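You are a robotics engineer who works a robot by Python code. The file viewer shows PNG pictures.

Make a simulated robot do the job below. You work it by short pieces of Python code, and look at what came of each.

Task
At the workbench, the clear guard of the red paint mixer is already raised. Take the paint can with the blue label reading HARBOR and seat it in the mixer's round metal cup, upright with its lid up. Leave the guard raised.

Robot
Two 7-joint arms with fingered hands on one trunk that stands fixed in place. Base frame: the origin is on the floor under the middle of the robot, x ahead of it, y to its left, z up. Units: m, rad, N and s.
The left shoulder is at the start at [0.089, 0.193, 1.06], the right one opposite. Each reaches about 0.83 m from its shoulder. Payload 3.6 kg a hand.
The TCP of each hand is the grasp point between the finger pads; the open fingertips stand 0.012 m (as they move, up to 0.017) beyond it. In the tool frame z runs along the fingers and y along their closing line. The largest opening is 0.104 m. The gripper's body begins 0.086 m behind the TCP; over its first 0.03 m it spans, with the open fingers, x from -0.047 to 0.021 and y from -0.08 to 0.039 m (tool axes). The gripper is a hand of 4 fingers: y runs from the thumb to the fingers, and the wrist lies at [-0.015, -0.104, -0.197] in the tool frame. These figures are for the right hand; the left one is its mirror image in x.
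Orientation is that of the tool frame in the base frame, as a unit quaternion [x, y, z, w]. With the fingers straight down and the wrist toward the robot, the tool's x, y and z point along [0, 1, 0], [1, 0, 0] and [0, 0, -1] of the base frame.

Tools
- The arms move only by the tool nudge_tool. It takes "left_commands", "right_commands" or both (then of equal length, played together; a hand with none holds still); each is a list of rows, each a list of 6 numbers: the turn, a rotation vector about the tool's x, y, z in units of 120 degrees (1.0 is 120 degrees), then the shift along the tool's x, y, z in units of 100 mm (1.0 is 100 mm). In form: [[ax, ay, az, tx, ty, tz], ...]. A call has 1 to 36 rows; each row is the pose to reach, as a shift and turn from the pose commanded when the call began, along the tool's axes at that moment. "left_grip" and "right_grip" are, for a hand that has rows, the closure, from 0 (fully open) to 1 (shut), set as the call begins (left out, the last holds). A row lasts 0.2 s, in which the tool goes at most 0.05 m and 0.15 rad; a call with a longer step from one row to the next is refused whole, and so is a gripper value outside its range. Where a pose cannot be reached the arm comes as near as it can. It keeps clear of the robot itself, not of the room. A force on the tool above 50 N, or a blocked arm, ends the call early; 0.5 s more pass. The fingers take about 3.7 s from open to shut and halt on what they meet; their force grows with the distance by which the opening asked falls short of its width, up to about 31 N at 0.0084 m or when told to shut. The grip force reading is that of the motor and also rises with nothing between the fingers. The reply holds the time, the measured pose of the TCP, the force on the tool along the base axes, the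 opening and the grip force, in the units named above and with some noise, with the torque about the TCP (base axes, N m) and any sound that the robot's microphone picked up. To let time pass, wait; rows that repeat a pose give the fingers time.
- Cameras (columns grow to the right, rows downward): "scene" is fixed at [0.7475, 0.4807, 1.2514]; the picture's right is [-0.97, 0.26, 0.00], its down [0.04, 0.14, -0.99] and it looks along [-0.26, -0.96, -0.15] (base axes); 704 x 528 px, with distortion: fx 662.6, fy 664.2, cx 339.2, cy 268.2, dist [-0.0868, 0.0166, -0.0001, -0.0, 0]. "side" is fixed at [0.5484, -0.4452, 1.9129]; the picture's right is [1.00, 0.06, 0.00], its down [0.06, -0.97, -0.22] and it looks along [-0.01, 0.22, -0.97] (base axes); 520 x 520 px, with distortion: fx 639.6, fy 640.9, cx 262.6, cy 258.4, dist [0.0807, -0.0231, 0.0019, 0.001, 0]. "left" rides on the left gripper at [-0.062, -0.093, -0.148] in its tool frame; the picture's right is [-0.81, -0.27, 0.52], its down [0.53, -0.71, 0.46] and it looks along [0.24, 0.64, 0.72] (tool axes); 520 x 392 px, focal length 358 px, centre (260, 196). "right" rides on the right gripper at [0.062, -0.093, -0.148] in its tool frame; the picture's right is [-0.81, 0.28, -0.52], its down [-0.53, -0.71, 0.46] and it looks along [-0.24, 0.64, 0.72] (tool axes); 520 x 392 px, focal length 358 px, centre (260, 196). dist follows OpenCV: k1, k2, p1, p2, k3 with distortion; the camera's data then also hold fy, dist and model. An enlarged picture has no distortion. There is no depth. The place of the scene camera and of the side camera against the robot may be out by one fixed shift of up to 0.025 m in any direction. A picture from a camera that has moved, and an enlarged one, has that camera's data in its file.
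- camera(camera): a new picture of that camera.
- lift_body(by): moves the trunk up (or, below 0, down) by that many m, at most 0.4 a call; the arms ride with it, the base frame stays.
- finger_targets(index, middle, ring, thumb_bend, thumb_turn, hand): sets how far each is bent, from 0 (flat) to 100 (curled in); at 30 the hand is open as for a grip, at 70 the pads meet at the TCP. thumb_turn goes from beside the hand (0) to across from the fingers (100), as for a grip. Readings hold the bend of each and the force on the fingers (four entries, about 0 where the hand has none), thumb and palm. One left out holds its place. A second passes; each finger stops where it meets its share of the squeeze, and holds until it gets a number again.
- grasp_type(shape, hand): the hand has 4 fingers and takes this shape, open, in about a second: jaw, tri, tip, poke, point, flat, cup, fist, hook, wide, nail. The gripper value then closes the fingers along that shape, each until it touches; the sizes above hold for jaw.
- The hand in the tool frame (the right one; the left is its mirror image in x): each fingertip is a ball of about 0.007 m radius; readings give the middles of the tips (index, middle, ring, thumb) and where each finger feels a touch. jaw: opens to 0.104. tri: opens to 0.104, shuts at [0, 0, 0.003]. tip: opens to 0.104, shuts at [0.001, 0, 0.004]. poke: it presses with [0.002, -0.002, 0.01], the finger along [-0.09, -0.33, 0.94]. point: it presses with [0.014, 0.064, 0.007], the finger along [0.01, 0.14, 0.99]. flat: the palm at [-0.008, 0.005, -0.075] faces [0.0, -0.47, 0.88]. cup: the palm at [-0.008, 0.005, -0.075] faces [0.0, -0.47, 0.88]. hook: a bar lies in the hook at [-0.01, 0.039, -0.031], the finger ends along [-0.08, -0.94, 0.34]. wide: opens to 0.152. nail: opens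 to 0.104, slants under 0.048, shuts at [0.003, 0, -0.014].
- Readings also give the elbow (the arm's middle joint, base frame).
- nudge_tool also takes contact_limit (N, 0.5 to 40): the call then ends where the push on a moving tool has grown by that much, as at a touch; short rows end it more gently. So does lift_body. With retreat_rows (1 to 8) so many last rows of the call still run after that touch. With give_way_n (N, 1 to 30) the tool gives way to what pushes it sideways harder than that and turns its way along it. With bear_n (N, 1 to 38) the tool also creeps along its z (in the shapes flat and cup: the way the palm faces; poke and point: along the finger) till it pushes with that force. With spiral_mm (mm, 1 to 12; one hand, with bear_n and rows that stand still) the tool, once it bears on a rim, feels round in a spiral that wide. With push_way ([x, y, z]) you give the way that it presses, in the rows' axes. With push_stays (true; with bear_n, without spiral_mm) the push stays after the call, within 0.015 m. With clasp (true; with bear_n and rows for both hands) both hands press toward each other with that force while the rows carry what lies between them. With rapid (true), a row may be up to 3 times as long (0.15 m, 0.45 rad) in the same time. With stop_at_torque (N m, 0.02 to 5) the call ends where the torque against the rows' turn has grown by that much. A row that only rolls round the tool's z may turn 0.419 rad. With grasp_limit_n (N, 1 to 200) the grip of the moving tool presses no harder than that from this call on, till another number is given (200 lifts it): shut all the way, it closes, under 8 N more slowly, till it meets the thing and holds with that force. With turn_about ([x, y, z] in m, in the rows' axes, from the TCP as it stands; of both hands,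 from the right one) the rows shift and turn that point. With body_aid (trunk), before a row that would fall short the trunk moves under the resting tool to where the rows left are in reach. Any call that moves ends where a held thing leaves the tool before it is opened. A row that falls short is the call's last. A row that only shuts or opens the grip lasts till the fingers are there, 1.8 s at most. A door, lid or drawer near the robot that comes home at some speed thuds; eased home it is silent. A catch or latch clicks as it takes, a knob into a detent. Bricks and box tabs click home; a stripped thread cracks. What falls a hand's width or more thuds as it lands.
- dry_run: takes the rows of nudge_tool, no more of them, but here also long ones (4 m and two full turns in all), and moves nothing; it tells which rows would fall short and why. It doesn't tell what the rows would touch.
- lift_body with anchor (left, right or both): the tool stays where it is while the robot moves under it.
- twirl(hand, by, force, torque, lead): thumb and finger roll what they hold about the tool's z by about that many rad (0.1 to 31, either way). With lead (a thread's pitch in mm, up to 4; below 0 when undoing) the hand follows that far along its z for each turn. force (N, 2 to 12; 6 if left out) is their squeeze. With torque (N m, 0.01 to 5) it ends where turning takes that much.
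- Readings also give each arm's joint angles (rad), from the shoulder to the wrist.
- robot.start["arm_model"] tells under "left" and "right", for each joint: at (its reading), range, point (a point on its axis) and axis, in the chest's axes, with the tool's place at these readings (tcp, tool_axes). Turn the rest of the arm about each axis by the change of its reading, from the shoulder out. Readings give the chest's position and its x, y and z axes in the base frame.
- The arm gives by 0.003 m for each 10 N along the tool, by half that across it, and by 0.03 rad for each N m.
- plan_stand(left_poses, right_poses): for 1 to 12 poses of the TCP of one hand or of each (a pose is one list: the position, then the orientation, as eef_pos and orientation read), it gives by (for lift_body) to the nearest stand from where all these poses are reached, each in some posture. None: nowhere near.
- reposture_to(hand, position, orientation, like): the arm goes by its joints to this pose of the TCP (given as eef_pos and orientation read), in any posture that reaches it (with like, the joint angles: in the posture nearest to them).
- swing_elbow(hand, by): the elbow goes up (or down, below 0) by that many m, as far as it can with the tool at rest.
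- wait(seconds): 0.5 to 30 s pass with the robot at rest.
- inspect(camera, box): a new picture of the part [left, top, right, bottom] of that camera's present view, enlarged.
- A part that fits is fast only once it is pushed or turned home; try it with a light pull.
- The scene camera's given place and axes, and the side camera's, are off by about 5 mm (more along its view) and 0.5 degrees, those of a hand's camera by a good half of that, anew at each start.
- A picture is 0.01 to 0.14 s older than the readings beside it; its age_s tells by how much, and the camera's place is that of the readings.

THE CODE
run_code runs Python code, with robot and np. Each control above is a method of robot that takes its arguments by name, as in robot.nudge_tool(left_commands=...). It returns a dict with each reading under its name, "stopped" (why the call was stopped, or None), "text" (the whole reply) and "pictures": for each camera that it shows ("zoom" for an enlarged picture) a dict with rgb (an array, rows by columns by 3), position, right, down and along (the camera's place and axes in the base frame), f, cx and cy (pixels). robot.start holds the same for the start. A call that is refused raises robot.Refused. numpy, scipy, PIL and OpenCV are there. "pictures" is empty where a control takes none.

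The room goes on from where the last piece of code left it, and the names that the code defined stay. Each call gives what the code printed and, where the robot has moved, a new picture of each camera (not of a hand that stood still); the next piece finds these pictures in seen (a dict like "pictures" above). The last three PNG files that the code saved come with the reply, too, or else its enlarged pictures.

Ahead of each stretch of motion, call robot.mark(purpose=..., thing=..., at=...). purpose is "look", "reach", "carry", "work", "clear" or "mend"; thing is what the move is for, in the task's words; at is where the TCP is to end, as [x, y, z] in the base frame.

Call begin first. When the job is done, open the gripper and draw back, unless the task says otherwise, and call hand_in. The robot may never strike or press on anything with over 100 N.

Request:
begin()

```text
The code runs in /workdir/runs/start0.
t: 0.0
left_eef_pos: [0.4822, -0.0498, 1.2208]
left_orientation: [0.707, 0.707, 0.0, 0.0]
left_wrist_force: [0.4, 0.1, -1.1]
left_moment: [0.0, -0.03, -0.02]
left_finger_gap: 0.1036
left_grasp_force: 0.1
left_shape: jaw
left_bend: [30.0, 30.0, 30.0, 30.0, 97.0]
left_finger forces: [0.0, 0.1, 0.0, 0.0, 0.0, 0.0]
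left_fingertips: [[-0.0061, 0.0581, 0.0033], [0.0104, 0.0592, 0.0043], [0.0288, 0.06, 0.0002], [0.0006, -0.0587, 0.0023]]
left_joint angles: [2.911, 0.141, -1.321, 1.293, -1.559, 1.845, -1.974]
left_elbow: [0.3147, 0.2087, 1.2734]
right_eef_pos: [0.3493, -0.4158, 1.2752]
right_orientation: [0.707, 0.707, 0.0, 0.001]
right_wrist_force: [0.2, 0.2, -0.1]
right_moment: [0.0, -0.03, 0.01]
right_finger_gap: 0.1035
right_grasp_force: 0.0
right_shape: jaw
right_bend: [30.0, 30.0, 30.0, 30.0, 97.0]
right_finger forces: [0.0, 0.1, 0.0, 0.0, 0.1, 0.0]
right_fingertips: [[0.0059, 0.0586, 0.0026], [-0.011, 0.0593, 0.0033], [-0.0287, 0.0588, 0.0001], [-0.0001, -0.0593, 0.0015]]
right_joint angles: [0.873, 2.169, 0.557, 1.372, 2.1, -1.763, 0.131]
right_elbow: [0.064, -0.4424, 1.2509]
trunk travel left (down, up): [-0.288, 0.248]
chest position: [0.0729, 0.0002, 1.0712]
chest axes: [[0.8209, 0.0003, -0.5711], [-0.0004, 1.0, 0.0], [0.5711, 0.0002, 0.8209]]
at 0 s; pictures: scene, right, left, side
```

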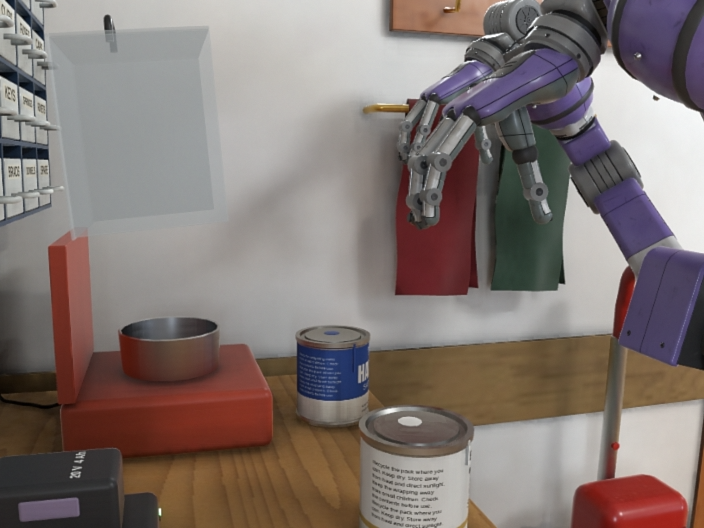

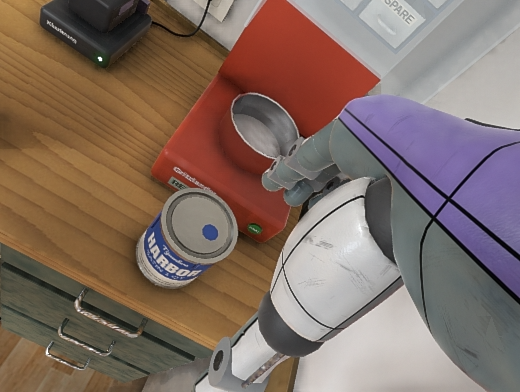

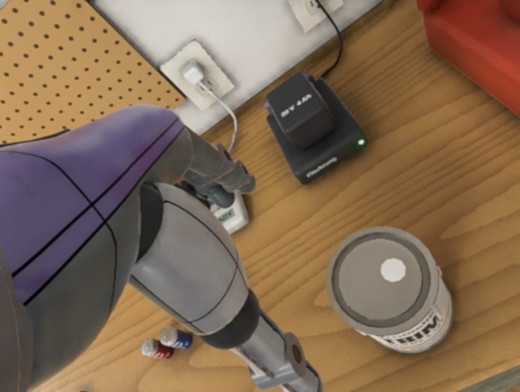

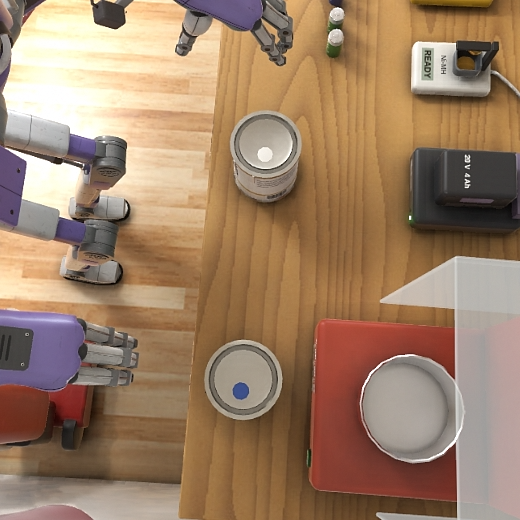

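```python
import json
from PIL import Image
S=robot.start
print(S.keys())
for k,p in S['pictures'].items():
    print(k,{kk:(vv if kk!='rgb' else vv.shape) for kk,vv in p.items()})
print(S['arm_model'])
z1=robot.inspect(camera='scene',box=[280,305,400,440])
z2=robot.inspect(camera='scene',box=[100,290,240,400])
z3=robot.inspect(camera='side',box=[190,320,300,430])
for z in (z1,z2,z3):
    print(z['text']); print({kk:(vv if kk!='rgb' else vv.shape) for kk,vv in z['pictures']['zoom'].items()})
```

```text
dict_keys(['stopped', 'text', 't', 'left_eef_pos', 'left_orientation', 'left_wrist_force', 'left_moment', 'left_finger_gap', 'left_grasp_force', 'left_shape', 'left_bend', 'left_finger forces', 'left_fingertips', 'left_joint angles', 'left_elbow', 'right_eef_pos', 'right_orientation', 'right_wrist_force', 'right_moment', 'right_finger_gap', 'right_grasp_force', 'right_shape', 'right_bend', 'right_finger forces', 'right_fingertips', 'right_joint angles', 'right_elbow', 'trunk travel left (down, up)', 'chest position', 'chest axes', 'pictures', 'arm_model'])
scene {'position': array([0.7475, 0.4807, 1.2514]), 'right': array([-0.9661,  0.2582,  0.    ]), 'down': array([ 0.0375,  0.1404, -0.9894]), 'along': array([-0.2555, -0.9558, -0.1453]), 'f': 662.6, 'cx': 339.2, 'cy': 268.2, 'fy': 664.2, 'dist': array([-0.0868,  0.0166, -0.0001, -0.    ,  0.    ]), 'model': 'radial', 'age_s': 0.038, 'rgb': (528, 704, 3)}
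right {'position': array([ 0.2571, -0.3517,  1.4235]), 'right': array([ 0.2749, -0.8097,  0.5185]), 'down': array([-0.7137, -0.5332, -0.4542]), 'along': array([ 0.6443, -0.2451, -0.7245]), 'f': 358.1, 'cx': 260.0, 'cy': 196.0, 'age_s': 0.027, 'rgb': (392, 520, 3)}
left {'position': array([ 0.3892, -0.111 ,  1.3691]), 'right': array([-0.2732, -0.811 , -0.5173]), 'down': array([-0.7139,  0.5314, -0.4561]), 'along': array([ 0.6448,  0.2447, -0.7242]), 'f': 358.1, 'cx': 260.0, 'cy': 196.0, 'age_s': 0.034, 'rgb': (392, 520, 3)}
side {'position': array([ 0.5484, -0.4452,  1.9129]), 'right': array([0.998 , 0.0635, 0.    ]), 'down': array([ 0.0619, -0.9726, -0.2239]), 'along': array([-0.0142,  0.2235, -0.9746]), 'f': 639.6, 'cx': 262.6, 'cy': 258.4, 'fy': 640.9, 'dist': array([ 0.0807, -0.0231,  0.0019,  0.001 ,  0.    ]), 'model': 'radial', 'age_s': 0.03, 'rgb': (520, 520, 3)}
{'left': {'at': [2.91103, 0.14067, -1.32156, 1.29364, -1.55858, 1.84551, -1.97432], 'range': [[-1.15192, 2.96706], [-0.40143, 2.56563], [-2.56563, 2.56563], [0.03491, 2.51327], [-2.86234, 2.86234], [-2.00713, 2.00713], [-3.00197, 3.00197]], 'point': [[0.02, 0.1246, 0.0], [0.02, 0.1926, 0.0], [0.0412, 0.2057, 0.0902], [0.0845, 0.2084, 0.3062], [0.0797, 0.1384, 0.3728], [0.0525, -0.0348, 0.46], [0.1047, -0.0348, 0.4428]], 'axis': [[0.0, -1.0, 0.0], [-0.9735, 0.0, 0.2286], [-0.2263, -0.1402, -0.9639], [0.9514, -0.2442, -0.1878], [0.1391, 0.8845, -0.4452], [0.2864, 0.3945, 0.8731], [-0.9501, -0.0003, 0.3119]], 'slides': [False, False, False, False, False, False, False], 'tcp': [0.2509, -0.0498, 0.3578], 'tool_axes': [[-0.0009, 1.0, -0.0017], [0.8209, 0.0017, 0.5711], [0.5711, -0.0009, -0.8209]]}, 'right': {'at': [0.87249, 2.1691, 0.55641, 1.37183, 2.09928, -1.76278, 0.1309], 'range': [[-1.15192, 2.96706], [-0.40143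, 2.56563], [-2.56563, 2.56563], [0.03491, 2.51327], [-2.86234, 2.86234], [-2.00713, 2.00713], [-3.00197, 3.00197]], 'point': [[0.02, -0.1246, 0.0], [0.02, -0.1926, 0.0], [-0.0204, -0.27, 0.0339], [-0.1084, -0.4417, 0.1401], [-0.1107, -0.4553, 0.2358], [-0.0868, -0.4301, 0.4286], [-0.0345, -0.4301, 0.4114]], 'axis': [[0.0, -1.0, 0.0], [-0.6429, 0.0, -0.766], [-0.4315, -0.8263, 0.3621], [-0.8769, 0.4783, 0.0466], [0.1222, 0.1282, 0.9842], [0.0409, -0.9914, 0.1241], [0.9501, 0.0001, -0.3119]], 'slides': [False, False, False, False, False, False, False], 'tcp': [0.1116, -0.4151, 0.3263], 'tool_axes': [[-0.0001, 1.0, 0.0], [0.8209, 0.0001, 0.5711], [0.5711, 0.0001, -0.8209]]}}
3.86 times; it has an f, cx and cy of its own
{'position': array([0.7475, 0.4807, 1.2514]), 'right': array([-0.9661,  0.2582,  0.    ]), 'down': array([ 0.0375,  0.1404, -0.9894]), 'along': array([-0.2555, -0.9558, -0.1453]), 'f': 2559.4, 'cx': 348.9, 'cy': -141.9, 'age_s': 0.038, 'rgb': (525, 704, 3)}
4.70 times; it has an f, cx and cy of its own
{'position': array([0.7475, 0.4807, 1.2514]), 'right': array([-0.9661,  0.2582,  0.    ]), 'down': array([ 0.0375,  0.1404, -0.9894]), 'along': array([-0.2555, -0.9558, -0.1453]), 'f': 3114.2, 'cx': 1156.1, 'cy': -102.4, 'age_s': 0.038, 'rgb': (525, 704, 3)}
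4.73 times; it has an f, cx and cy of its own
{'position': array([ 0.5484, -0.4452,  1.9129]), 'right': array([0.998 , 0.0635, 0.    ]), 'down': array([ 0.0619, -0.9726, -0.2239]), 'along': array([-0.0142,  0.2235, -0.9746]), 'f': 3027.2, 'cx': 343.0, 'cy': -287.7, 'age_s': 0.03, 'rgb': (520, 520, 3)}
at 0 s; pictures: 002_zoom.png, 003_zoom.png, 004_zoom.png
```

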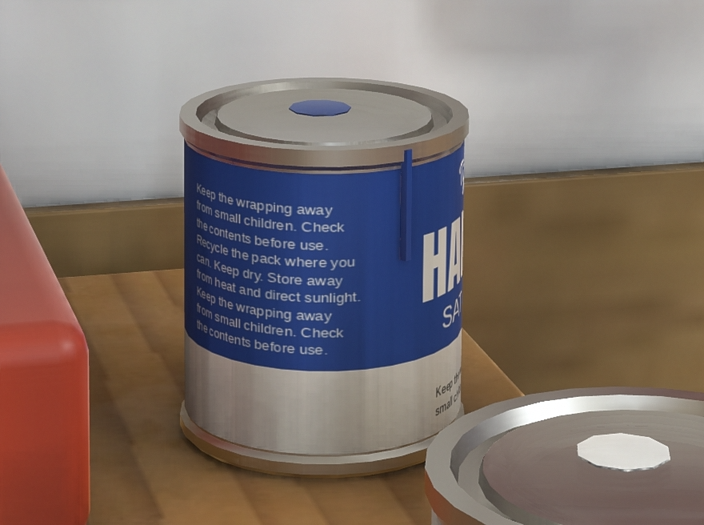

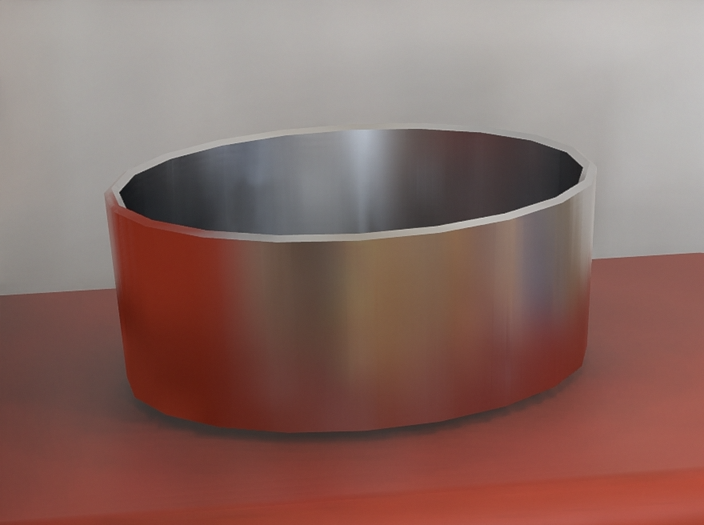

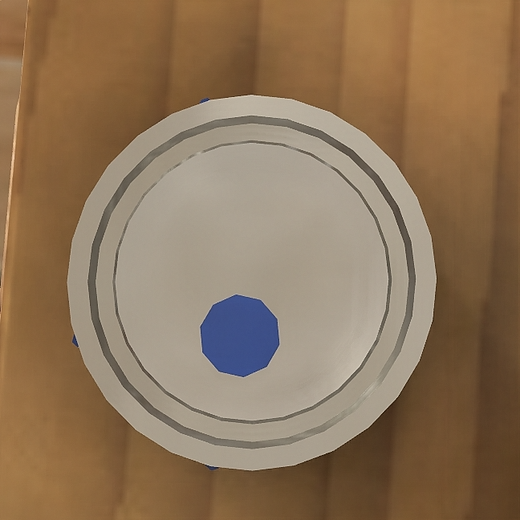

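```python
z4=robot.inspect(camera='side',box=[345,340,485,480])
z5=robot.inspect(camera='right',box=[125,175,255,300])
z6=robot.inspect(camera='right',box=[205,80,315,185])
for z in (z4,z5,z6):
    print(z['text']); print({kk:(vv if kk!='rgb' else vv.shape) for kk,vv in z['pictures']['zoom'].items()})
```

```text
3.76 times; it has an f, cx and cy of its own
{'position': array([ 0.5484, -0.4452,  1.9129]), 'right': array([0.998 , 0.0635, 0.    ]), 'down': array([ 0.0619, -0.9726, -0.2239]), 'along': array([-0.0142,  0.2235, -0.9746]), 'f': 2403.1, 'cx': -305.7, 'cy': -301.3, 'age_s': 0.03, 'rgb': (520, 520, 3)}
3.14 times; it has an f, cx and cy of its own
{'position': array([ 0.2571, -0.3517,  1.4235]), 'right': array([ 0.2749, -0.8097,  0.5185]), 'down': array([-0.7137, -0.5332, -0.4542]), 'along': array([ 0.6443, -0.2451, -0.7245]), 'f': 1123.1, 'cx': 479.5, 'cy': 65.9, 'age_s': 0.027, 'rgb': (392, 520, 3)}
3.73 times; it has an f, cx and cy of its own
{'position': array([ 0.2571, -0.3517,  1.4235]), 'right': array([ 0.2749, -0.8097,  0.5185]), 'down': array([-0.7137, -0.5332, -0.4542]), 'along': array([ 0.6443, -0.2451, -0.7245]), 'f': 1337.0, 'cx': 260.0, 'cy': 433.1, 'age_s': 0.027, 'rgb': (392, 520, 3)}
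at 0 s; pictures: 005_zoom.png, 006_zoom.png, 007_zoom.png
```

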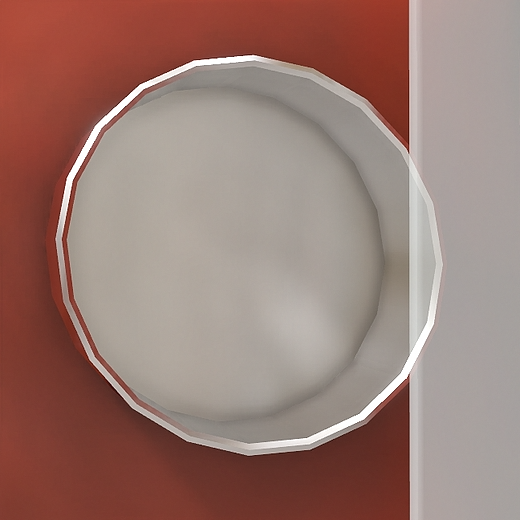

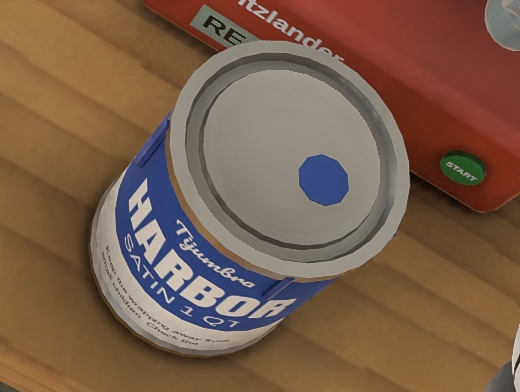

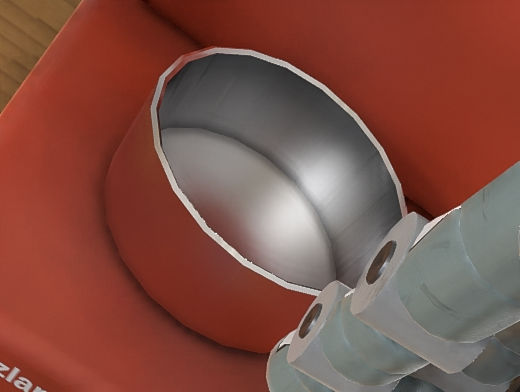

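```python
z7=robot.inspect(camera='scene',box=[350,390,490,480])
z8=robot.inspect(camera='side',box=[215,100,320,205])
z9=robot.inspect(camera='left',box=[320,215,460,360])
for z in (z7,z8,z9):
    print(z['text']); print({kk:(vv if kk!='rgb' else vv.shape) for kk,vv in z['pictures']['zoom'].items()})
```

```text
4.96 times; it has an f, cx and cy of its own
{'position': array([0.7475, 0.4807, 1.2514]), 'right': array([-0.9661,  0.2582,  0.    ]), 'down': array([ 0.0375,  0.1404, -0.9894]), 'along': array([-0.2555, -0.9558, -0.1453]), 'f': 3284.3, 'cx': -53.9, 'cy': -570.5, 'age_s': 0.038, 'rgb': (525, 704, 3)}
4.96 times; it has an f, cx and cy of its own
{'position': array([ 0.5484, -0.4452,  1.9129]), 'right': array([0.998 , 0.0635, 0.    ]), 'down': array([ 0.0619, -0.9726, -0.2239]), 'along': array([-0.0142,  0.2235, -0.9746]), 'f': 3171.0, 'cx': 235.8, 'cy': 782.5, 'age_s': 0.03, 'rgb': (520, 520, 3)}
2.70 times; it has an f, cx and cy of its own
{'position': array([ 0.3892, -0.111 ,  1.3691]), 'right': array([-0.2732, -0.811 , -0.5173]), 'down': array([-0.7139,  0.5314, -0.4561]), 'along': array([ 0.6448,  0.2447, -0.7242]), 'f': 968.2, 'cx': -91.4, 'cy': -51.4, 'age_s': 0.034, 'rgb': (392, 520, 3)}
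at 0 s; pictures: 008_zoom.png, 009_zoom.png, 010_zoom.png
```

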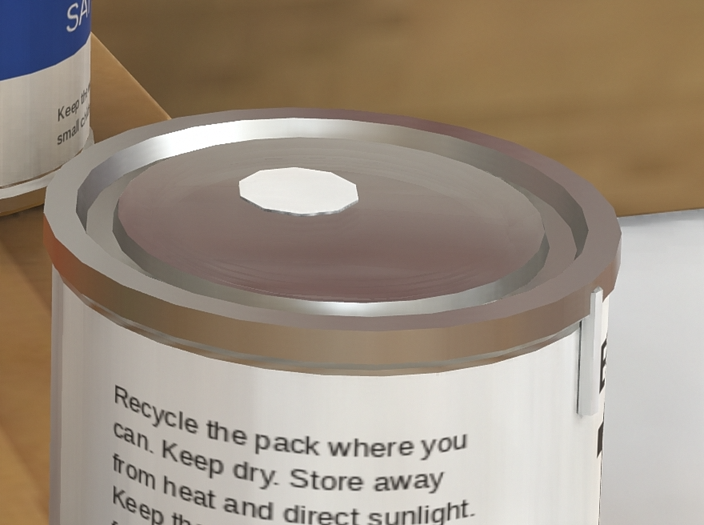

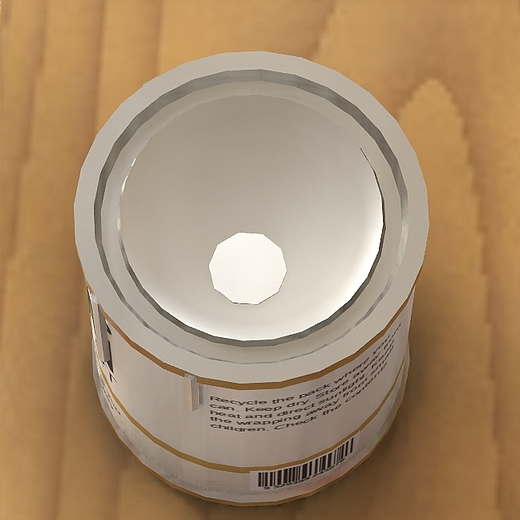

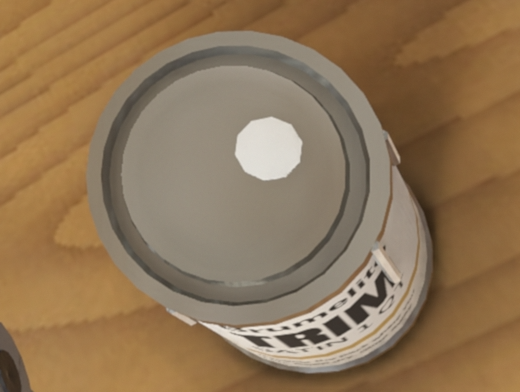

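```python
import cv2
from scipy.optimize import least_squares
from scipy.spatial.transform import Rotation as Rot
np.set_printoptions(precision=4,suppress=True,linewidth=150)
def Z(z): return z['pictures']['zoom']
def ray(p,u,v):
    fy=p.get('fy',p['f'])
    if 'dist' in p:
        K=np.array([[p['f'],0,p['cx']],[0,fy,p['cy']],[0,0,1]])
        x,y=cv2.undistortPoints(np.array([[[u,v]]],float),K,np.array(p['dist'],float))[0,0]
    else:
        x=(u-p['cx'])/p['f'];y=(v-p['cy'])/fy
    d=p['along']+x*p['right']+y*p['down']
    return np.array(p['position']),d/np.linalg.norm(d)
def proj(p,P,sh=np.zeros(3)):
    P=np.atleast_2d(P)-p['position']-sh
    x=P@p['right']/(P@p['along']);y=P@p['down']/(P@p['along'])
    if 'dist' in p:
        k1,k2,p1,p2,k3=p['dist'];r2=x*x+y*y;f=1+k1*r2+k2*r2*r2
        x,y=x*f+2*p1*x*y+p2*(r2+2*x*x),y*f+p1*(r2+2*y*y)+2*p2*x*y
    return np.stack([p['cx']+p['f']*x,p['cy']+p.get('fy',p['f'])*y],1)
def tri(rays):
    A=np.zeros((3,3));b=np.zeros(3)
    for o,d in rays:
        M=np.eye(3)-np.outer(d,d);A+=M;b+=M@o
    P=np.linalg.solve(A,b)
    return P,[np.linalg.norm(np.cross(P-o,d)) for o,d in rays]
b=[ray(Z(z1),320,108),ray(Z(z3),240,335.5),ray(Z(z5),323.5,180)]
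w=[ray(Z(z7),298.5,190.5),ray(Z(z8),248,268),ray(Z(z9),268.5,148.5)]
for r in (b,w):
    print(tri(r));print(tri(r[:2]),tri(r[1:]),tri(r[::2]))
za=robot.inspect(camera='scene',box=[385,90,565,240])
zb=robot.inspect(camera='side',box=[60,305,160,405])
zc=robot.inspect(camera='side',box=[165,0,305,100])
```

```text
(array([ 0.5151, -0.4339,  1.0181]), [np.float64(0.0010211906197305984), np.float64(0.007553285615190983), np.float64(0.007746073014576061)])
(array([ 0.5168, -0.4266,  1.0192]), [np.float64(0.0005990520053390264), np.float64(0.0005990520053390325)]) (array([ 0.5149, -0.4339,  1.0206]), [np.float64(0.007596264123274369), np.float64(0.00759626412327445)]) (array([ 0.5135, -0.4414,  1.0162]), [np.float64(0.0013244101376446106), np.float64(0.001324410137644365)])
(array([ 0.5275, -0.0863,  1.0164]), [np.float64(0.0024979914589720285), np.float64(0.005487553214940105), np.float64(0.006164000262110179)])
(array([ 0.5284, -0.0805,  1.0167]), [np.float64(0.0005243623098899668), np.float64(0.0005243623098900435)]) (array([ 0.5262, -0.0896,  1.0284]), [np.float64(0.004815613792669844), np.float64(0.0048156137926697856)]) (array([ 0.5262, -0.0913,  1.0134]), [np.float64(0.0024655546765152427), np.float64(0.0024655546765152293)])
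at 0 s; pictures: 011_zoom.png, 012_zoom.png, 013_zoom.png
```

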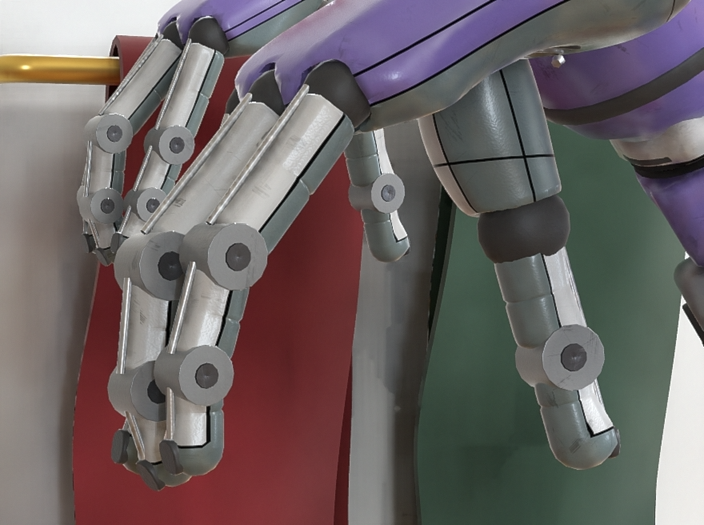

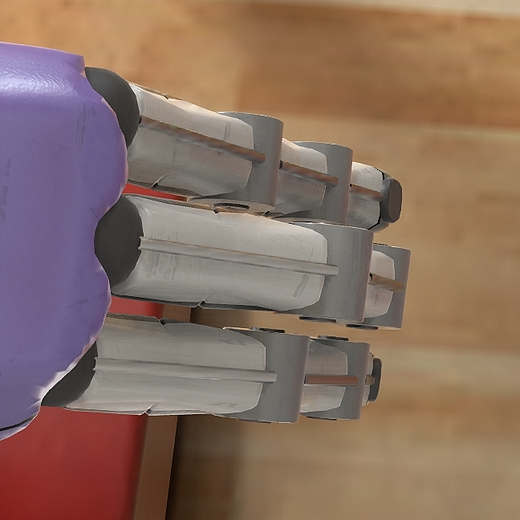

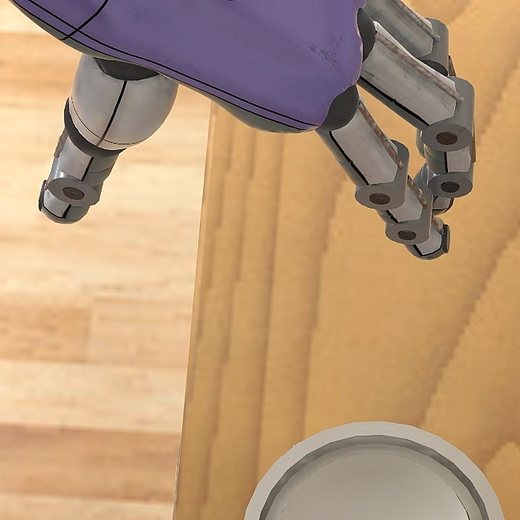

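```python
def tips(r,h):
    R=Rot.from_quat(r[h+'_orientation']).as_matrix()
    return np.array(r[h+'_eef_pos'])+np.array(r[h+'_fingertips'])@R.T
TL=tips(S,'left');TR=tips(S,'right')
print(TL,TR)
print('scene L',proj(Z(za),TL));print('scene R',proj(Z(za),TR))
print('side R',proj(Z(zb),TR));print('side L',proj(Z(zc),TL))
print(Z(za)['f'],Z(zb)['f'],Z(zc)['f'])
```

```text
[[ 0.5403 -0.0559  1.2175]
 [ 0.5414 -0.0394  1.2165]
 [ 0.5422 -0.021   1.2206]
 [ 0.4235 -0.0492  1.2185]] [[ 0.4079 -0.4099  1.2727]
 [ 0.4086 -0.4268  1.272 ]
 [ 0.4081 -0.4445  1.2752]
 [ 0.29   -0.4159  1.2736]]
scene L [[124.5292 423.4094]
 [144.7142 431.4825]
 [170.7353 418.8466]
 [554.347  414.1814]]
scene R [[117.6657 234.2081]
 [101.5449 236.7284]
 [ 88.1123 229.9077]
 [372.6232 233.91  ]]
side R [[ 324.4418  289.1503]
 [ 318.8334  380.2149]
 [ 301.7207  475.7802]
 [-301.3388  280.7715]]
side L [[414.4096 274.3447]
 [420.7502 229.6902]
 [426.8411 171.6051]
 [ 52.9122 232.8617]]
2278.6 3353.4 2386.5
at 0 s; pictures: none, as the robot has not moved
```

```python
cams=['scene','side','right','left']
def adj(p,cam,x):
    i=cams.index(cam);t=x[3+6*i:6+6*i].copy();r=x[6+6*i:9+6*i]
    q=dict(p)
    M=np.stack([p['right'],p['down'],p['along']],1)
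    U,_,Vt=np.linalg.svd(M);M=U@Vt
    q['position']=p['position']+M@t+(x[:3] if i<2 else 0)
    M=M@Rot.from_rotvec(r).as_matrix()
    q['right'],q['down'],q['along']=M.T
    return q
th=np.linspace(0,2*np.pi,721)
def circ(c,r): return np.array(c)+r*np.stack([np.cos(th),np.sin(th),0*th],1)
def cdist(p,c,r,pts):
    C=proj(p,circ(c,r));out=[]
    for q in pts:
        d=np.linalg.norm(C[:-1]-q,axis=1);k=d.argmin();t=C[k+1]-C[k-1 if k else -2];t/=np.linalg.norm(t)
        e=np.array(q)-C[k];out.append(t[0]*e[1]-t[1]*e[0])
    return np.array(out)
known=[('scene',Z(za),TL[3],(578,443)),('scene',Z(za),TL[2],(197,448)),('scene',Z(za),TR[3],(386,245)),
       ('side',Z(zb),TR[0],(360,197)),('side',Z(zb),TR[2],(340,380)),('side',Z(zc),TL[3],(63,202)),('side',Z(zc),TL[0],(426,238))]
feat=[[('scene',Z(z1),(320,108)),('side',Z(z3),(240,335.5)),('right',Z(z5),(323.5,180))],
      [('scene',Z(z7),(298.5,190.5)),('side',Z(z8),(248,268)),('left',Z(z9),(268.5,148.5))]]
circs=[
 [('scene',Z(z1),[(180,112),(469,113),(325,78),(325,149)]),('side',Z(z3),[(67,283),(437,283),(252,95),(252,470)]),('right',Z(z5),[(265,41),(410,190),(310,277),(168,130),(200,65),(370,88),(380,247),(213,228)])],
 [('scene',Z(z2),[(106,192),(595,167),(370,123),(340,242),(200,234),(500,222),(200,146),(510,131)]),('side',Z(z4),[(55,238),(443,265),(252,55),(249,456),(95,128),(408,378),(367,100),(131,407)]),('right',Z(z6),[(216,47),(151,107),(161,71),(159,150),(205,235),(245,268),(289,289),(402,182),(352,101),(290,62)])],
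 [('scene',Z(z7),[(44,205),(622,232),(320,108),(370,331)]),('side',Z(z8),[(74,210),(430,222),(255,51),(250,383)]),('left',Z(z9),[(87,175),(391,180),(240,31),(240,324)])]]
def unpack(x): return x[27:33].reshape(2,3),x[33:45].reshape(3,4)
def res(x):
    r=list(x[:3]/0.012)
    for i in range(4):
        s=1 if i<2 else 0.6
        r+=list(x[3+6*i:6+6*i]/(np.array([.0035,.0035,.006])*s))+list(x[6+6*i:9+6*i]/(0.006*s))
    for c,p,P,uv in known: r+=list((proj(adj(p,c,x),P)[0]-uv)/5)
    F,C=unpack(x)
    for P,ob in zip(F,feat):
        for c,p,uv in ob: r+=list((proj(adj(p,c,x),P)[0]-uv)/1.5)
    for k,ob in zip(C,circs):
        for c,p,pts in ob: r+=list(cdist(adj(p,c,x),k[:3],k[3],pts)/2)
    return np.array(r)
x0=np.r_[np.zeros(27),.515,-.434,1.018,.527,-.086,1.016,.52,-.42,1.018,.055,.74,-.44,1.03,.07,.53,-.07,1.018,.055]
sol=least_squares(res,x0,x_scale=0.01,diff_step=None)
X=sol.x;print(sol.cost,X[:3],X[3:27].reshape(4,6));print(unpack(X))
cov=np.linalg.inv(sol.jac.T@sol.jac);print(np.sqrt(np.diag(cov))[33:].reshape(3,4))
print(res(X))
```

```text
25.580182622825852 [ 0.0006 -0.0149  0.0088] [[-0.0016 -0.0001 -0.005  -0.0074  0.0031 -0.0064]
 [-0.002   0.0022 -0.0027 -0.0005 -0.0018  0.0014]
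 [ 0.0022  0.0004  0.0038 -0.0028  0.0005 -0.001 ]
 [ 0.0009 -0.0013 -0.0035  0.0013  0.0012 -0.0008]]
(array([[ 0.5139, -0.4448,  1.019 ],
       [ 0.5261, -0.0957,  1.0192]]), array([[ 0.5165, -0.4286,  1.022 ,  0.0539],
       [ 0.7443, -0.4513,  1.0383,  0.07  ],
       [ 0.5261, -0.0795,  1.0218,  0.0539]]))
[[0.0011 0.0011 0.0017 0.0003]
 [0.0017 0.0012 0.0019 0.0003]
 [0.0009 0.0011 0.0014 0.0003]]
[ 0.0501 -1.2393  0.7319 -0.4471 -0.0309 -0.8298 -1.2322  0.5204 -1.0677 -0.5835  0.6265 -0.4448 -0.0862 -0.2922  0.2275  1.0518  0.1988  1.0539
 -0.7899  0.1481 -0.288   0.4391 -0.6425 -0.9584  0.3623  0.3446 -0.2195  0.45   -0.32   -0.4473 -0.0239  0.0501 -0.4532 -0.0119  0.6373 -0.3035
  0.2162  1.22   -0.2247 -0.4144  0.565   0.0066  0.1704 -0.2146  0.0579  0.1268 -0.3271  0.1227  0.0493  0.0908 -0.1172  0.1618 -0.224  -0.3084
  0.116  -0.4366 -0.3727  0.58    0.5445  0.0443  0.5044 -0.7516  0.6732  0.4284  1.2314  0.2874 -1.1787 -0.8246 -2.2894 -0.3811 -1.2134  1.3144
  0.9798 -0.7193  0.7862  0.0739  0.2405 -0.2185 -1.0555  0.1999  0.5438 -0.9064 -0.7806  0.5595 -0.1869 -0.9124  0.1948  1.3164 -1.1926  1.4964
  1.2157  0.2812  0.5001  2.5432  0.2966 -0.2153  0.0792  0.0177 -0.02    0.2743  0.5999  0.124   0.211  -0.2228 -0.125  -0.3871 -0.4119]
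at 0 s; pictures: none, as the robot has not moved
```

```python
A=lambda p,c: adj(p,c,X)
F,C=unpack(X);can=C[0];cup=C[1]
def fitz(c,r,obs,z0):
    f=lambda z: np.concatenate([cdist(A(p,cn),[c[0],c[1],z[0]],r,pts) for cn,p,pts in obs])
    s=least_squares(f,[z0],x_scale=0.01);return s.x,f(s.x)
print('can bottom',fitz(can,can[3],[('scene',Z(z1),[(325,477),(240,468),(400,469)])],0.9),fitz(can,can[3],[('right',Z(z5),[(200,357),(120,320),(90,255)])],0.9))
print('cup bottom outer',fitz(cup,cup[3],[('scene',Z(z2),[(300,432),(200,423),(500,411)])],0.98),fitz(cup,cup[3],[('right',Z(z6),[(106,200),(150,292),(230,347)])],0.98))
print('cup floor',fitz(cup,cup[3]-.003,[('right',Z(z6),[(180,128),(250,148),(310,200),(333,250)])],0.98),fitz(cup,cup[3]-.003,[('side',Z(z4),[(384,260),(355,160),(355,355)])],0.98))
g1=robot.inspect(camera='scene',box=[20,0,320,260])
g2=robot.inspect(camera='side',box=[290,240,520,520])
g3=robot.inspect(camera='right',box=[240,0,520,200])
```

```text
can bottom (array([0.9007]), array([-0.4369,  0.5367, -0.0806])) (array([0.9011]), array([ 1.0527, -0.1819, -0.6928]))
cup bottom outer (array([0.9842]), array([-0.5736, -1.737 ,  2.3794])) (array([0.9889]), array([-3.0741,  0.6519,  1.759 ]))
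cup floor (array([0.9816]), array([-3.3329,  0.2547,  2.6137, -0.0213])) (array([0.9697]), array([ 0.3565,  1.9078, -2.2199]))
at 0 s; pictures: 014_zoom.png, 015_zoom.png, 016_zoom.png
```

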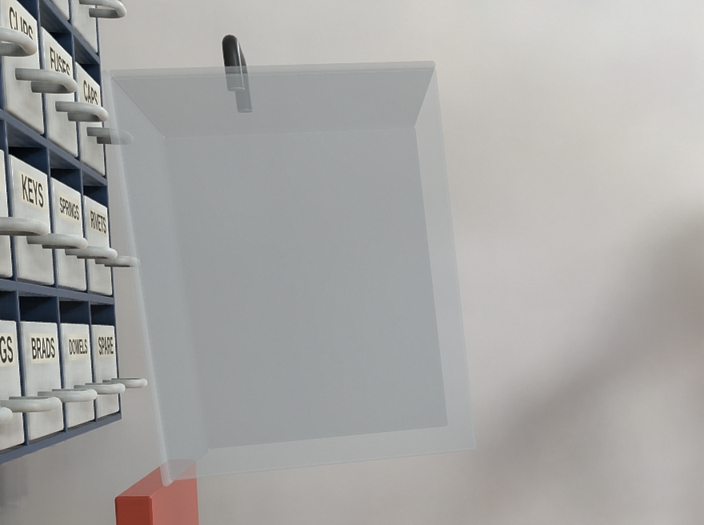

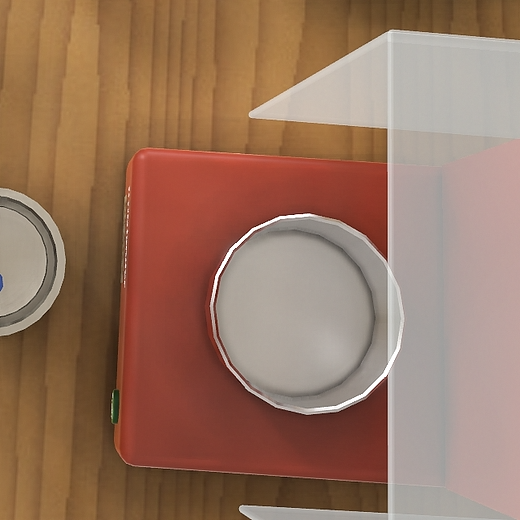

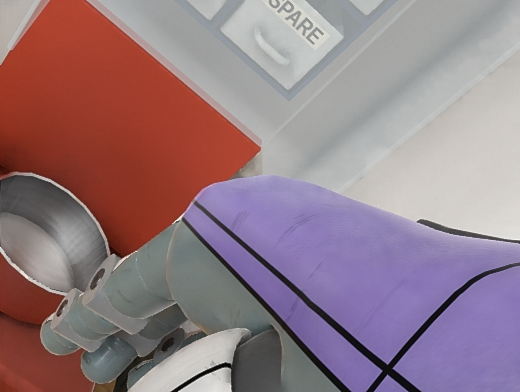

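```python
G1=A(Z(g1),'scene');G2=A(Z(g2),'side');SC=A(S['pictures']['scene'],'scene');SD=A(S['pictures']['side'],'side');RH=A(S['pictures']['right'],'right')
print('near low front',tri([ray(G1,477,448),ray(G2,249,116)]))
print('far low front',tri([ray(G1,447,426),ray(G2,240,508)]))
print('near top front',tri([ray(G1,436,62),ray(G2,390,31)]))
def onz(p,u,v,z):
    o,d=ray(p,u,v);return o+d*(z-o[2])/d[2]
def ony(p,u,v,y):
    o,d=ray(p,u,v);return o+d*(y-o[1])/d[1]
print('base front left top',tri([ray(SC,272,393),ray(G2,135,150)]))
print('base front right top',tri([ray(SC,247,344),ray(G2,122,464)]))
print('hinge',ony(G1,168,485,-.33),'top back',ony(G1,110,72,-.33), 'far top front',ony(G1,415,127,-.57))
print('backplate foot',onz(G2,443,166,.98),onz(G2,443,486,.98))
print('start btn',tri([ray(G2,115,405),ray(A(Z(z5),'right'),462,168)]))
print('bench edge',onz(SD,220,30,.9),onz(SD,181,510,.9))
print(onz(SC,370,371,.9),onz(SC,280,376,.9))
```

```text
near low front (array([ 0.672 , -0.3387,  1.1945]), [np.float64(0.0007748775630070699), np.float64(0.0007748775630068855)])
far low front (array([ 0.6724, -0.5644,  1.1935]), [np.float64(0.0003584067346357102), np.float64(0.0003584067346355237)])
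near top front (array([ 0.6918, -0.3372,  1.4222]), [np.float64(0.0008321964498444493), np.float64(0.0008321964498445157)])
base front left top (array([ 0.6213, -0.3339,  0.9742]), [np.float64(0.00016910305535162718), np.float64(0.00016910305535170316)])
base front right top (array([ 0.6224, -0.5695,  0.9761]), [np.float64(0.0006370453616825009), np.float64(0.0006370453616827967)])
hinge [ 0.8501 -0.33    1.1762] top back [ 0.8681 -0.33    1.4048] far top front [ 0.6906 -0.57    1.4201]
backplate foot [ 0.8619 -0.3323  0.98  ] [ 0.8586 -0.5694  0.98  ]
start btn (array([ 0.617 , -0.5305,  0.9391]), [np.float64(0.0004303620889337424), np.float64(0.00043036208893383306)])
bench edge [0.429  0.1803 0.9   ] [ 0.433  -0.6187  0.9   ]
[ 0.3988 -0.6151  0.9   ] [ 0.5597 -0.6252  0.9   ]
at 0 s; pictures: none, as the robot has not moved
```

```python
v1=robot.inspect(camera='scene',box=[480,240,704,528])
v2=robot.inspect(camera='side',box=[0,300,200,520])
v3=robot.inspect(camera='scene',box=[380,0,704,300])
```

```text
at 0 s; pictures: 017_zoom.png, 018_zoom.png, 019_zoom.png
```

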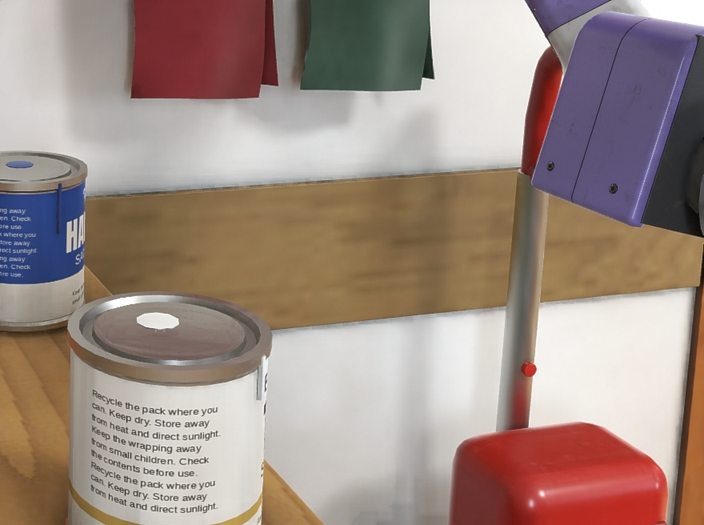

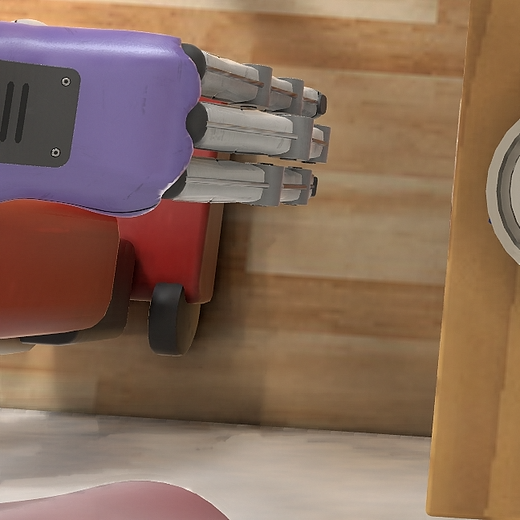

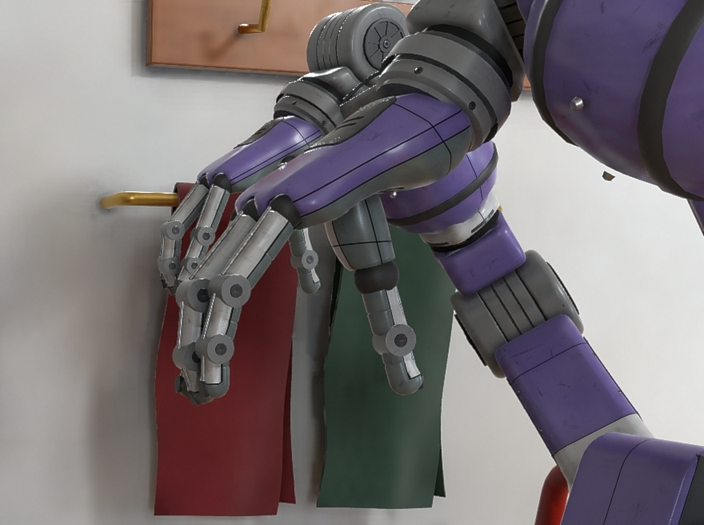

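```python
V1=A(Z(v1),'scene');V2=A(Z(v2),'side')
print('wall',onz(V2,200,422,0),onz(V2,420,435,0))
print('vac box top front corner(s)',tri([ray(V1,462,445),ray(V2,95,320)]),tri([ray(V1,535,495),ray(V2,112,215)]))
print('wheel',onz(V2,168,320,.08))
for y in (-.5,-.55,-.6,-.65): print('handle',ony(V1,552,48,y),ony(V1,515,425,y))
print('towel',tri([ray(SC,407,100),ray(V2,190,490)]))
def pose(r,h='right'): return np.array(r[h+'_eef_pos']),Rot.from_quat(r[h+'_orientation'])
def sideR(yaw,pitch):
    R1=Rot.from_matrix(np.array([[0,0,1],[0,-1,0],[1,0,0.]]))
    return Rot.from_euler('z',yaw,degrees=True)*Rot.from_euler('y',pitch,degrees=True)*R1
def rows(p0,R0,ps,Rs):
    return [list(map(float,np.r_[(R0.inv()*R).as_rotvec()/np.radians(120),R0.inv().apply(np.array(p)-p0)/0.1])) for p,R in zip(ps,Rs)]
p0,R0=pose(S)
for yaw in (-30,-15,0,15):
  for pitch in (10,25):
    R=sideR(yaw,pitch);g=np.r_[can[:2],1.0];pre=g-R.apply([0,0,.09])
    ps=[pre,g,g+[0,0,.16],[cup[0],cup[1],1.16],[cup[0],cup[1],1.085]]
    d=robot.dry_run(right_commands=rows(p0,R0,ps,[R]*5))
    print(yaw,pitch,d['text'])
print(d)
```

```text
wall [ 0.0488 -0.6894  0.    ] [ 0.3119 -0.6876  0.    ]
vac box top front corner(s) (array([ 0.0809, -0.5145,  0.672 ]), [np.float64(0.05408980390016507), np.float64(0.054089803900165094)]) (array([ 0.0733, -0.4263,  0.6637]), [np.float64(0.06288556451661144), np.float64(0.06288556451661143)])
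wheel [ 0.0185 -0.5704  0.08  ]
handle [-0.0461 -0.5     1.0906] [-0.0357 -0.5     0.693 ]
handle [-0.0872 -0.55    1.0818] [-0.0762 -0.55    0.6637]
handle [-0.1282 -0.6     1.073 ] [-0.1167 -0.6     0.6344]
handle [-0.1693 -0.65    1.0642] [-0.1573 -0.65    0.6052]
towel (array([ 0.3841, -0.5455,  1.3624]), [np.float64(0.017616997833989945), np.float64(0.017616997833990154)])
-30 10 right hand would fall short: row 1, 2, 3, 4 (row 1: joint 4 at its end (1 is at the shoulder); short by 0.133 m and 1.134 rad; another posture of the arm reaches the last pose; with body_aid the robot looks for a place from which the rows are in reach)
right fingertips at the last pose, as now bent (base frame): [[0.719, -0.502, 1.09], [0.717, -0.502, 1.073], [0.711, -0.499, 1.057], [0.776, -0.4, 1.084]]
-30 25 right hand would fall short: row 1, 2, 3, 4, 5 (row 1: joint 4, 6 at its end (1 is at the shoulder); short by 0.094 m and 0.838 rad; another posture of the arm reaches the last pose; with body_aid the robot looks for a place from which the rows are in reach)
right fingertips at the last pose, as now bent (base frame): [[0.72, -0.503, 1.089], [0.715, -0.501, 1.073], [0.705, -0.495, 1.059], [0.776, -0.4, 1.084]]
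-15 10 right hand would fall short: row 1, 2, 3 (row 1: joint 4 at its end (1 is at the shoulder); short by 0.113 m and 0.908 rad; another posture of the arm reaches the last pose; with body_aid the robot looks for a place from which the rows are in reach)
right fingertips at the last pose, as now bent (base frame): [[0.734, -0.507, 1.09], [0.732, -0.508, 1.073], [0.725, -0.506, 1.057], [0.762, -0.394, 1.084]]
-15 25 right hand would fall short: row 1, 2 (row 1: joint 4, 6 at its end (1 is at the shoulder); short by 0.078 m and 0.646 rad; another posture of the arm reaches the last pose; with body_aid the robot looks for a place from which the rows are in reach)
right fingertips at the last pose, as now bent (base frame): [[0.735, -0.508, 1.089], [0.729, -0.507, 1.073], [0.718, -0.504, 1.059], [0.762, -0.394, 1.084]]
0 10 right hand would fall short: row 1, 2, 3 (row 1: joint 4 at its end (1 is at the shoulder); short by 0.082 m and 0.611 rad; another posture of the arm reaches the last pose; with body_aid the robot looks for a place from which the rows are in reach)
right fingertips at the last pose, as now bent (base frame): [[0.749, -0.508, 1.09], [0.747, -0.509, 1.073], [0.74, -0.509, 1.057], [0.747, -0.391, 1.084]]
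0 25 right hand would fall short: row 1, 2 (row 1: joint 4 at its end (1 is at the shoulder); short by 0.048 m and 0.349 rad; another posture of the arm reaches the last pose; with body_aid the robot looks for a place from which the rows are in reach)
right fingertips at the last pose, as now bent (base frame): [[0.75, -0.508, 1.088], [0.744, -0.509, 1.073], [0.733, -0.509, 1.059], [0.747, -0.391, 1.084]]
15 10 every row is in reach
right fingertips at the last pose, as now bent (base frame): [[0.764, -0.505, 1.09], [0.762, -0.507, 1.073], [0.755, -0.508, 1.057], [0.732, -0.393, 1.084]]
15 25 every row is in reach
right fingertips at the last pose, as now bent (base frame): [[0.765, -0.505, 1.088], [0.759, -0.507, 1.073], [0.749, -0.51, 1.059], [0.731, -0.393, 1.084]]
{'stopped': None, 'text': 'every row is in reach\nright fingertips at the last pose, as now bent (base frame): [[0.765, -0.505, 1.088], [0.759, -0.507, 1.073], [0.749, -0.51, 1.059], [0.731, -0.393, 1.084]]', 'every row is in reach': '', 'right fingertips at the last pose, as now bent (base frame)': [[0.765, -0.505, 1.088], [0.759, -0.507, 1.073], [0.749, -0.51, 1.059], [0.731, -0.393, 1.084]], 'pictures': {}}
at 0 s; pictures: scene, side
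```

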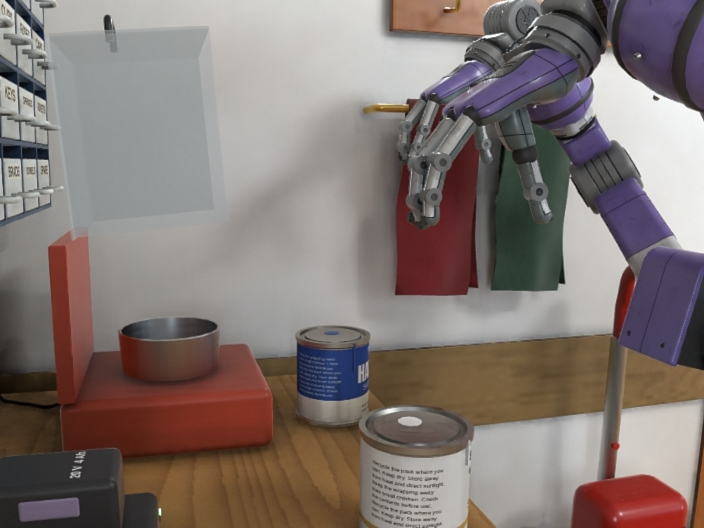

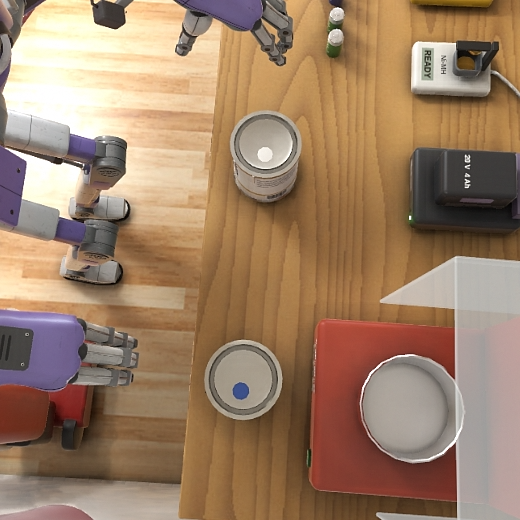

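```python
obs=[('right',Z(z6),[(180,128),(215,133),(250,148),(285,172),(310,200),(333,250)]),('side',Z(z4),[(384,260),(378,210),(355,160),(355,355),(310,118),(220,88),(270,412),(375,310)])]
f=lambda x: np.concatenate([cdist(A(p,cn),[cup[0],cup[1],x[0]],x[1],pts) for cn,p,pts in obs])
s=least_squares(f,[.985,.066],x_scale=.01);print('floor',s.x,f(s.x))
from scipy.spatial.transform import Slerp
def ease(n,a=0.25):
    t=np.linspace(0,1,2001);v=np.minimum(1,np.minimum(t/a,(1-t)/a));v=np.sin(v*np.pi/2)
    c=np.cumsum(v);c=(c-c[0])/(c[-1]-c[0]);return np.interp(np.arange(1,n+1)/n,t,c)
def bez(P,s):
    from math import comb
    P=np.array(P,float);m=len(P)-1;t=np.linspace(0,1,1001)
    B=sum(comb(m,k)*(t**k*(1-t)**(m-k))[:,None]*P[k] for k in range(m+1))
    L=np.r_[0,np.cumsum(np.linalg.norm(np.diff(B,axis=0),axis=1))];L/=L[-1]
    return np.stack([np.interp(s,L,B[:,i]) for i in range(3)],1)
def slerp(Ra,Rb,s): 
    r=Slerp([0,1],Rot.concatenate([Ra,Rb]))(np.clip(s,0,1));return [r[i] for i in range(len(s))]
def steps(p0,R0,ps,Rs):
    P=np.vstack([p0,ps]);Q=[R0]+list(Rs)
    return np.linalg.norm(np.diff(P,axis=0),axis=1).max(),max((Q[i].inv()*Q[i+1]).magnitude() for i in range(len(Rs)))
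for yaw,pitch in ((12,20),(16,20),(20,20)):
    Rg=sideR(yaw,pitch);g=np.r_[can[:2],1.000];fw=np.array([np.cos(np.radians(yaw)),np.sin(np.radians(yaw)),0])
    pre=g-0.065*fw+[0,0,.05]
    s=ease(20);ps=bez([p0,pre-0.04*fw+[0,0,.05],pre],s);Rs=slerp(R0,Rg,s)
    print(steps(p0,R0,ps,Rs))
    ex=[g,g+[0,0,.08],g+[0.03,0,.16],[cup[0],cup[1],1.16],[cup[0],cup[1],1.08],np.array([cup[0],cup[1],1.14])-.16*fw]
    print(yaw,robot.dry_run(right_commands=rows(p0,R0,list(ps)+ex,Rs+[Rg]*len(ex)))['text'])
```

```text
floor [0.9866 0.0621] [-1.6581 -1.616  -1.1931  0.7117  1.1528  0.2343  0.9041  2.7515  3.7635  0.2336  0.7134 -1.6313 -3.6845 -1.1283]
(np.float64(0.01531473589693916), 0.10763555770464943)
12 every row is in reach
right fingertips at the last pose, as now bent (base frame): [[0.605, -0.539, 1.144], [0.601, -0.541, 1.128], [0.591, -0.543, 1.113], [0.578, -0.425, 1.139]]
(np.float64(0.015392557511615433), 0.10482251893480342)
16 every row is in reach
right fingertips at the last pose, as now bent (base frame): [[0.612, -0.549, 1.144], [0.607, -0.551, 1.128], [0.598, -0.554, 1.113], [0.577, -0.437, 1.139]]
(np.float64(0.015485698851649334), 0.10208371674773122)
20 every row is in reach
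right fingertips at the last pose, as now bent (base frame): [[0.619, -0.558, 1.144], [0.615, -0.561, 1.128], [0.606, -0.564, 1.113], [0.576, -0.449, 1.139]]
at 0 s; pictures: scene, side
```

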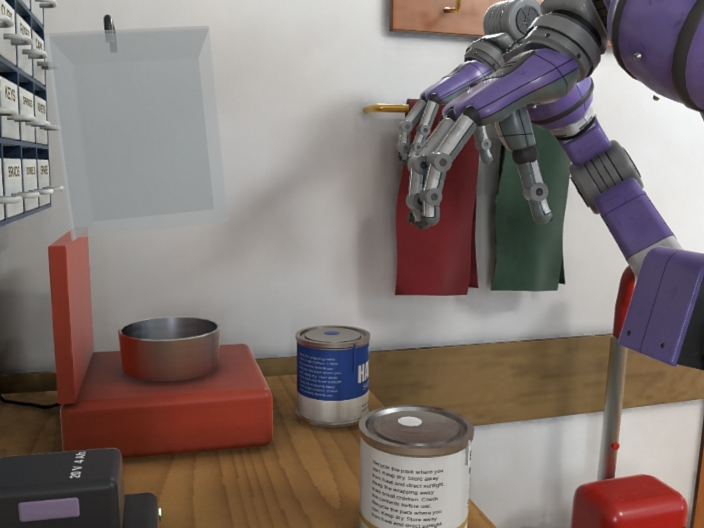

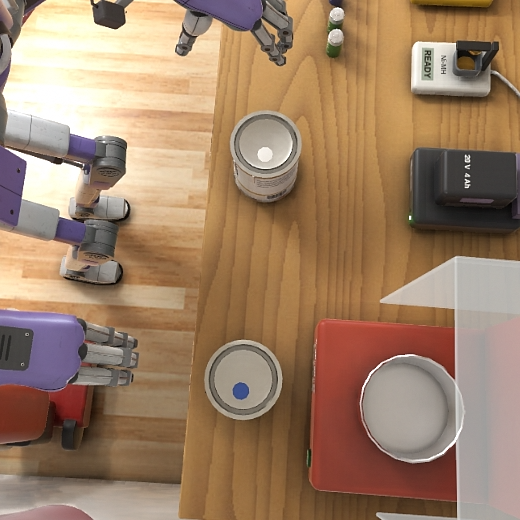

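```python
t1=robot.inspect(camera='side',box=[0,420,200,520])
t2=robot.inspect(camera='scene',box=[350,70,470,160])
for z in (1.06,1.2,1.36): print(z,onz(V2,140,482,z),onz(V2,228,518,z),onz(V2,0,505,z))
for y in (-.56,-.6,-.64,-.69): print(y,ony(SC,407,100,y),ony(SC,396,295,y),ony(SC,468,295,y),ony(SC,492,291,y),ony(SC,558,291,y),ony(SC,364,110,y))
print(onz(RH,296,380,0),onz(RH,296,380,.9))
```

```text
1.06 [ 0.2954 -0.5967  1.06  ] [ 0.3441 -0.6117  1.06  ] [ 0.2229 -0.6128  1.06  ]
1.2 [ 0.3362 -0.5751  1.2   ] [ 0.377  -0.5875  1.2   ] [ 0.2755 -0.5885  1.2   ]
1.36 [ 0.3828 -0.5503  1.36  ] [ 0.4146 -0.56    1.36  ] [ 0.3355 -0.5608  1.36  ]
-0.56 [ 0.3601 -0.56    1.3677] [ 0.3728 -0.56    1.0474] [ 0.2396 -0.56    1.0413] [ 0.1934 -0.56    1.0464] [ 0.0589 -0.56    1.0404] [ 0.4328 -0.56    1.3495]
-0.6 [ 0.3449 -0.6     1.3719] [ 0.3581 -0.6     1.0391] [ 0.2198 -0.6     1.0328] [ 0.1718 -0.6     1.038 ] [ 0.0321 -0.6     1.0318] [ 0.4205 -0.6     1.353 ]
-0.64 [ 0.3297 -0.64    1.376 ] [ 0.3434 -0.64    1.0308] [ 0.1999 -0.64    1.0243] [ 0.1501 -0.64    1.0297] [ 0.0052 -0.64    1.0233] [ 0.4081 -0.64    1.3564]
-0.69 [ 0.3108 -0.69    1.3812] [ 0.3251 -0.69    1.0204] [ 0.1751 -0.69    1.0136] [ 0.1231 -0.69    1.0193] [-0.0284 -0.69    1.0126] [ 0.3927 -0.69    1.3607]
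[ 0.735  -1.3007  0.    ] [ 0.4342 -0.7018  0.9   ]
at 0 s; pictures: 033_zoom.png, 034_zoom.png
```

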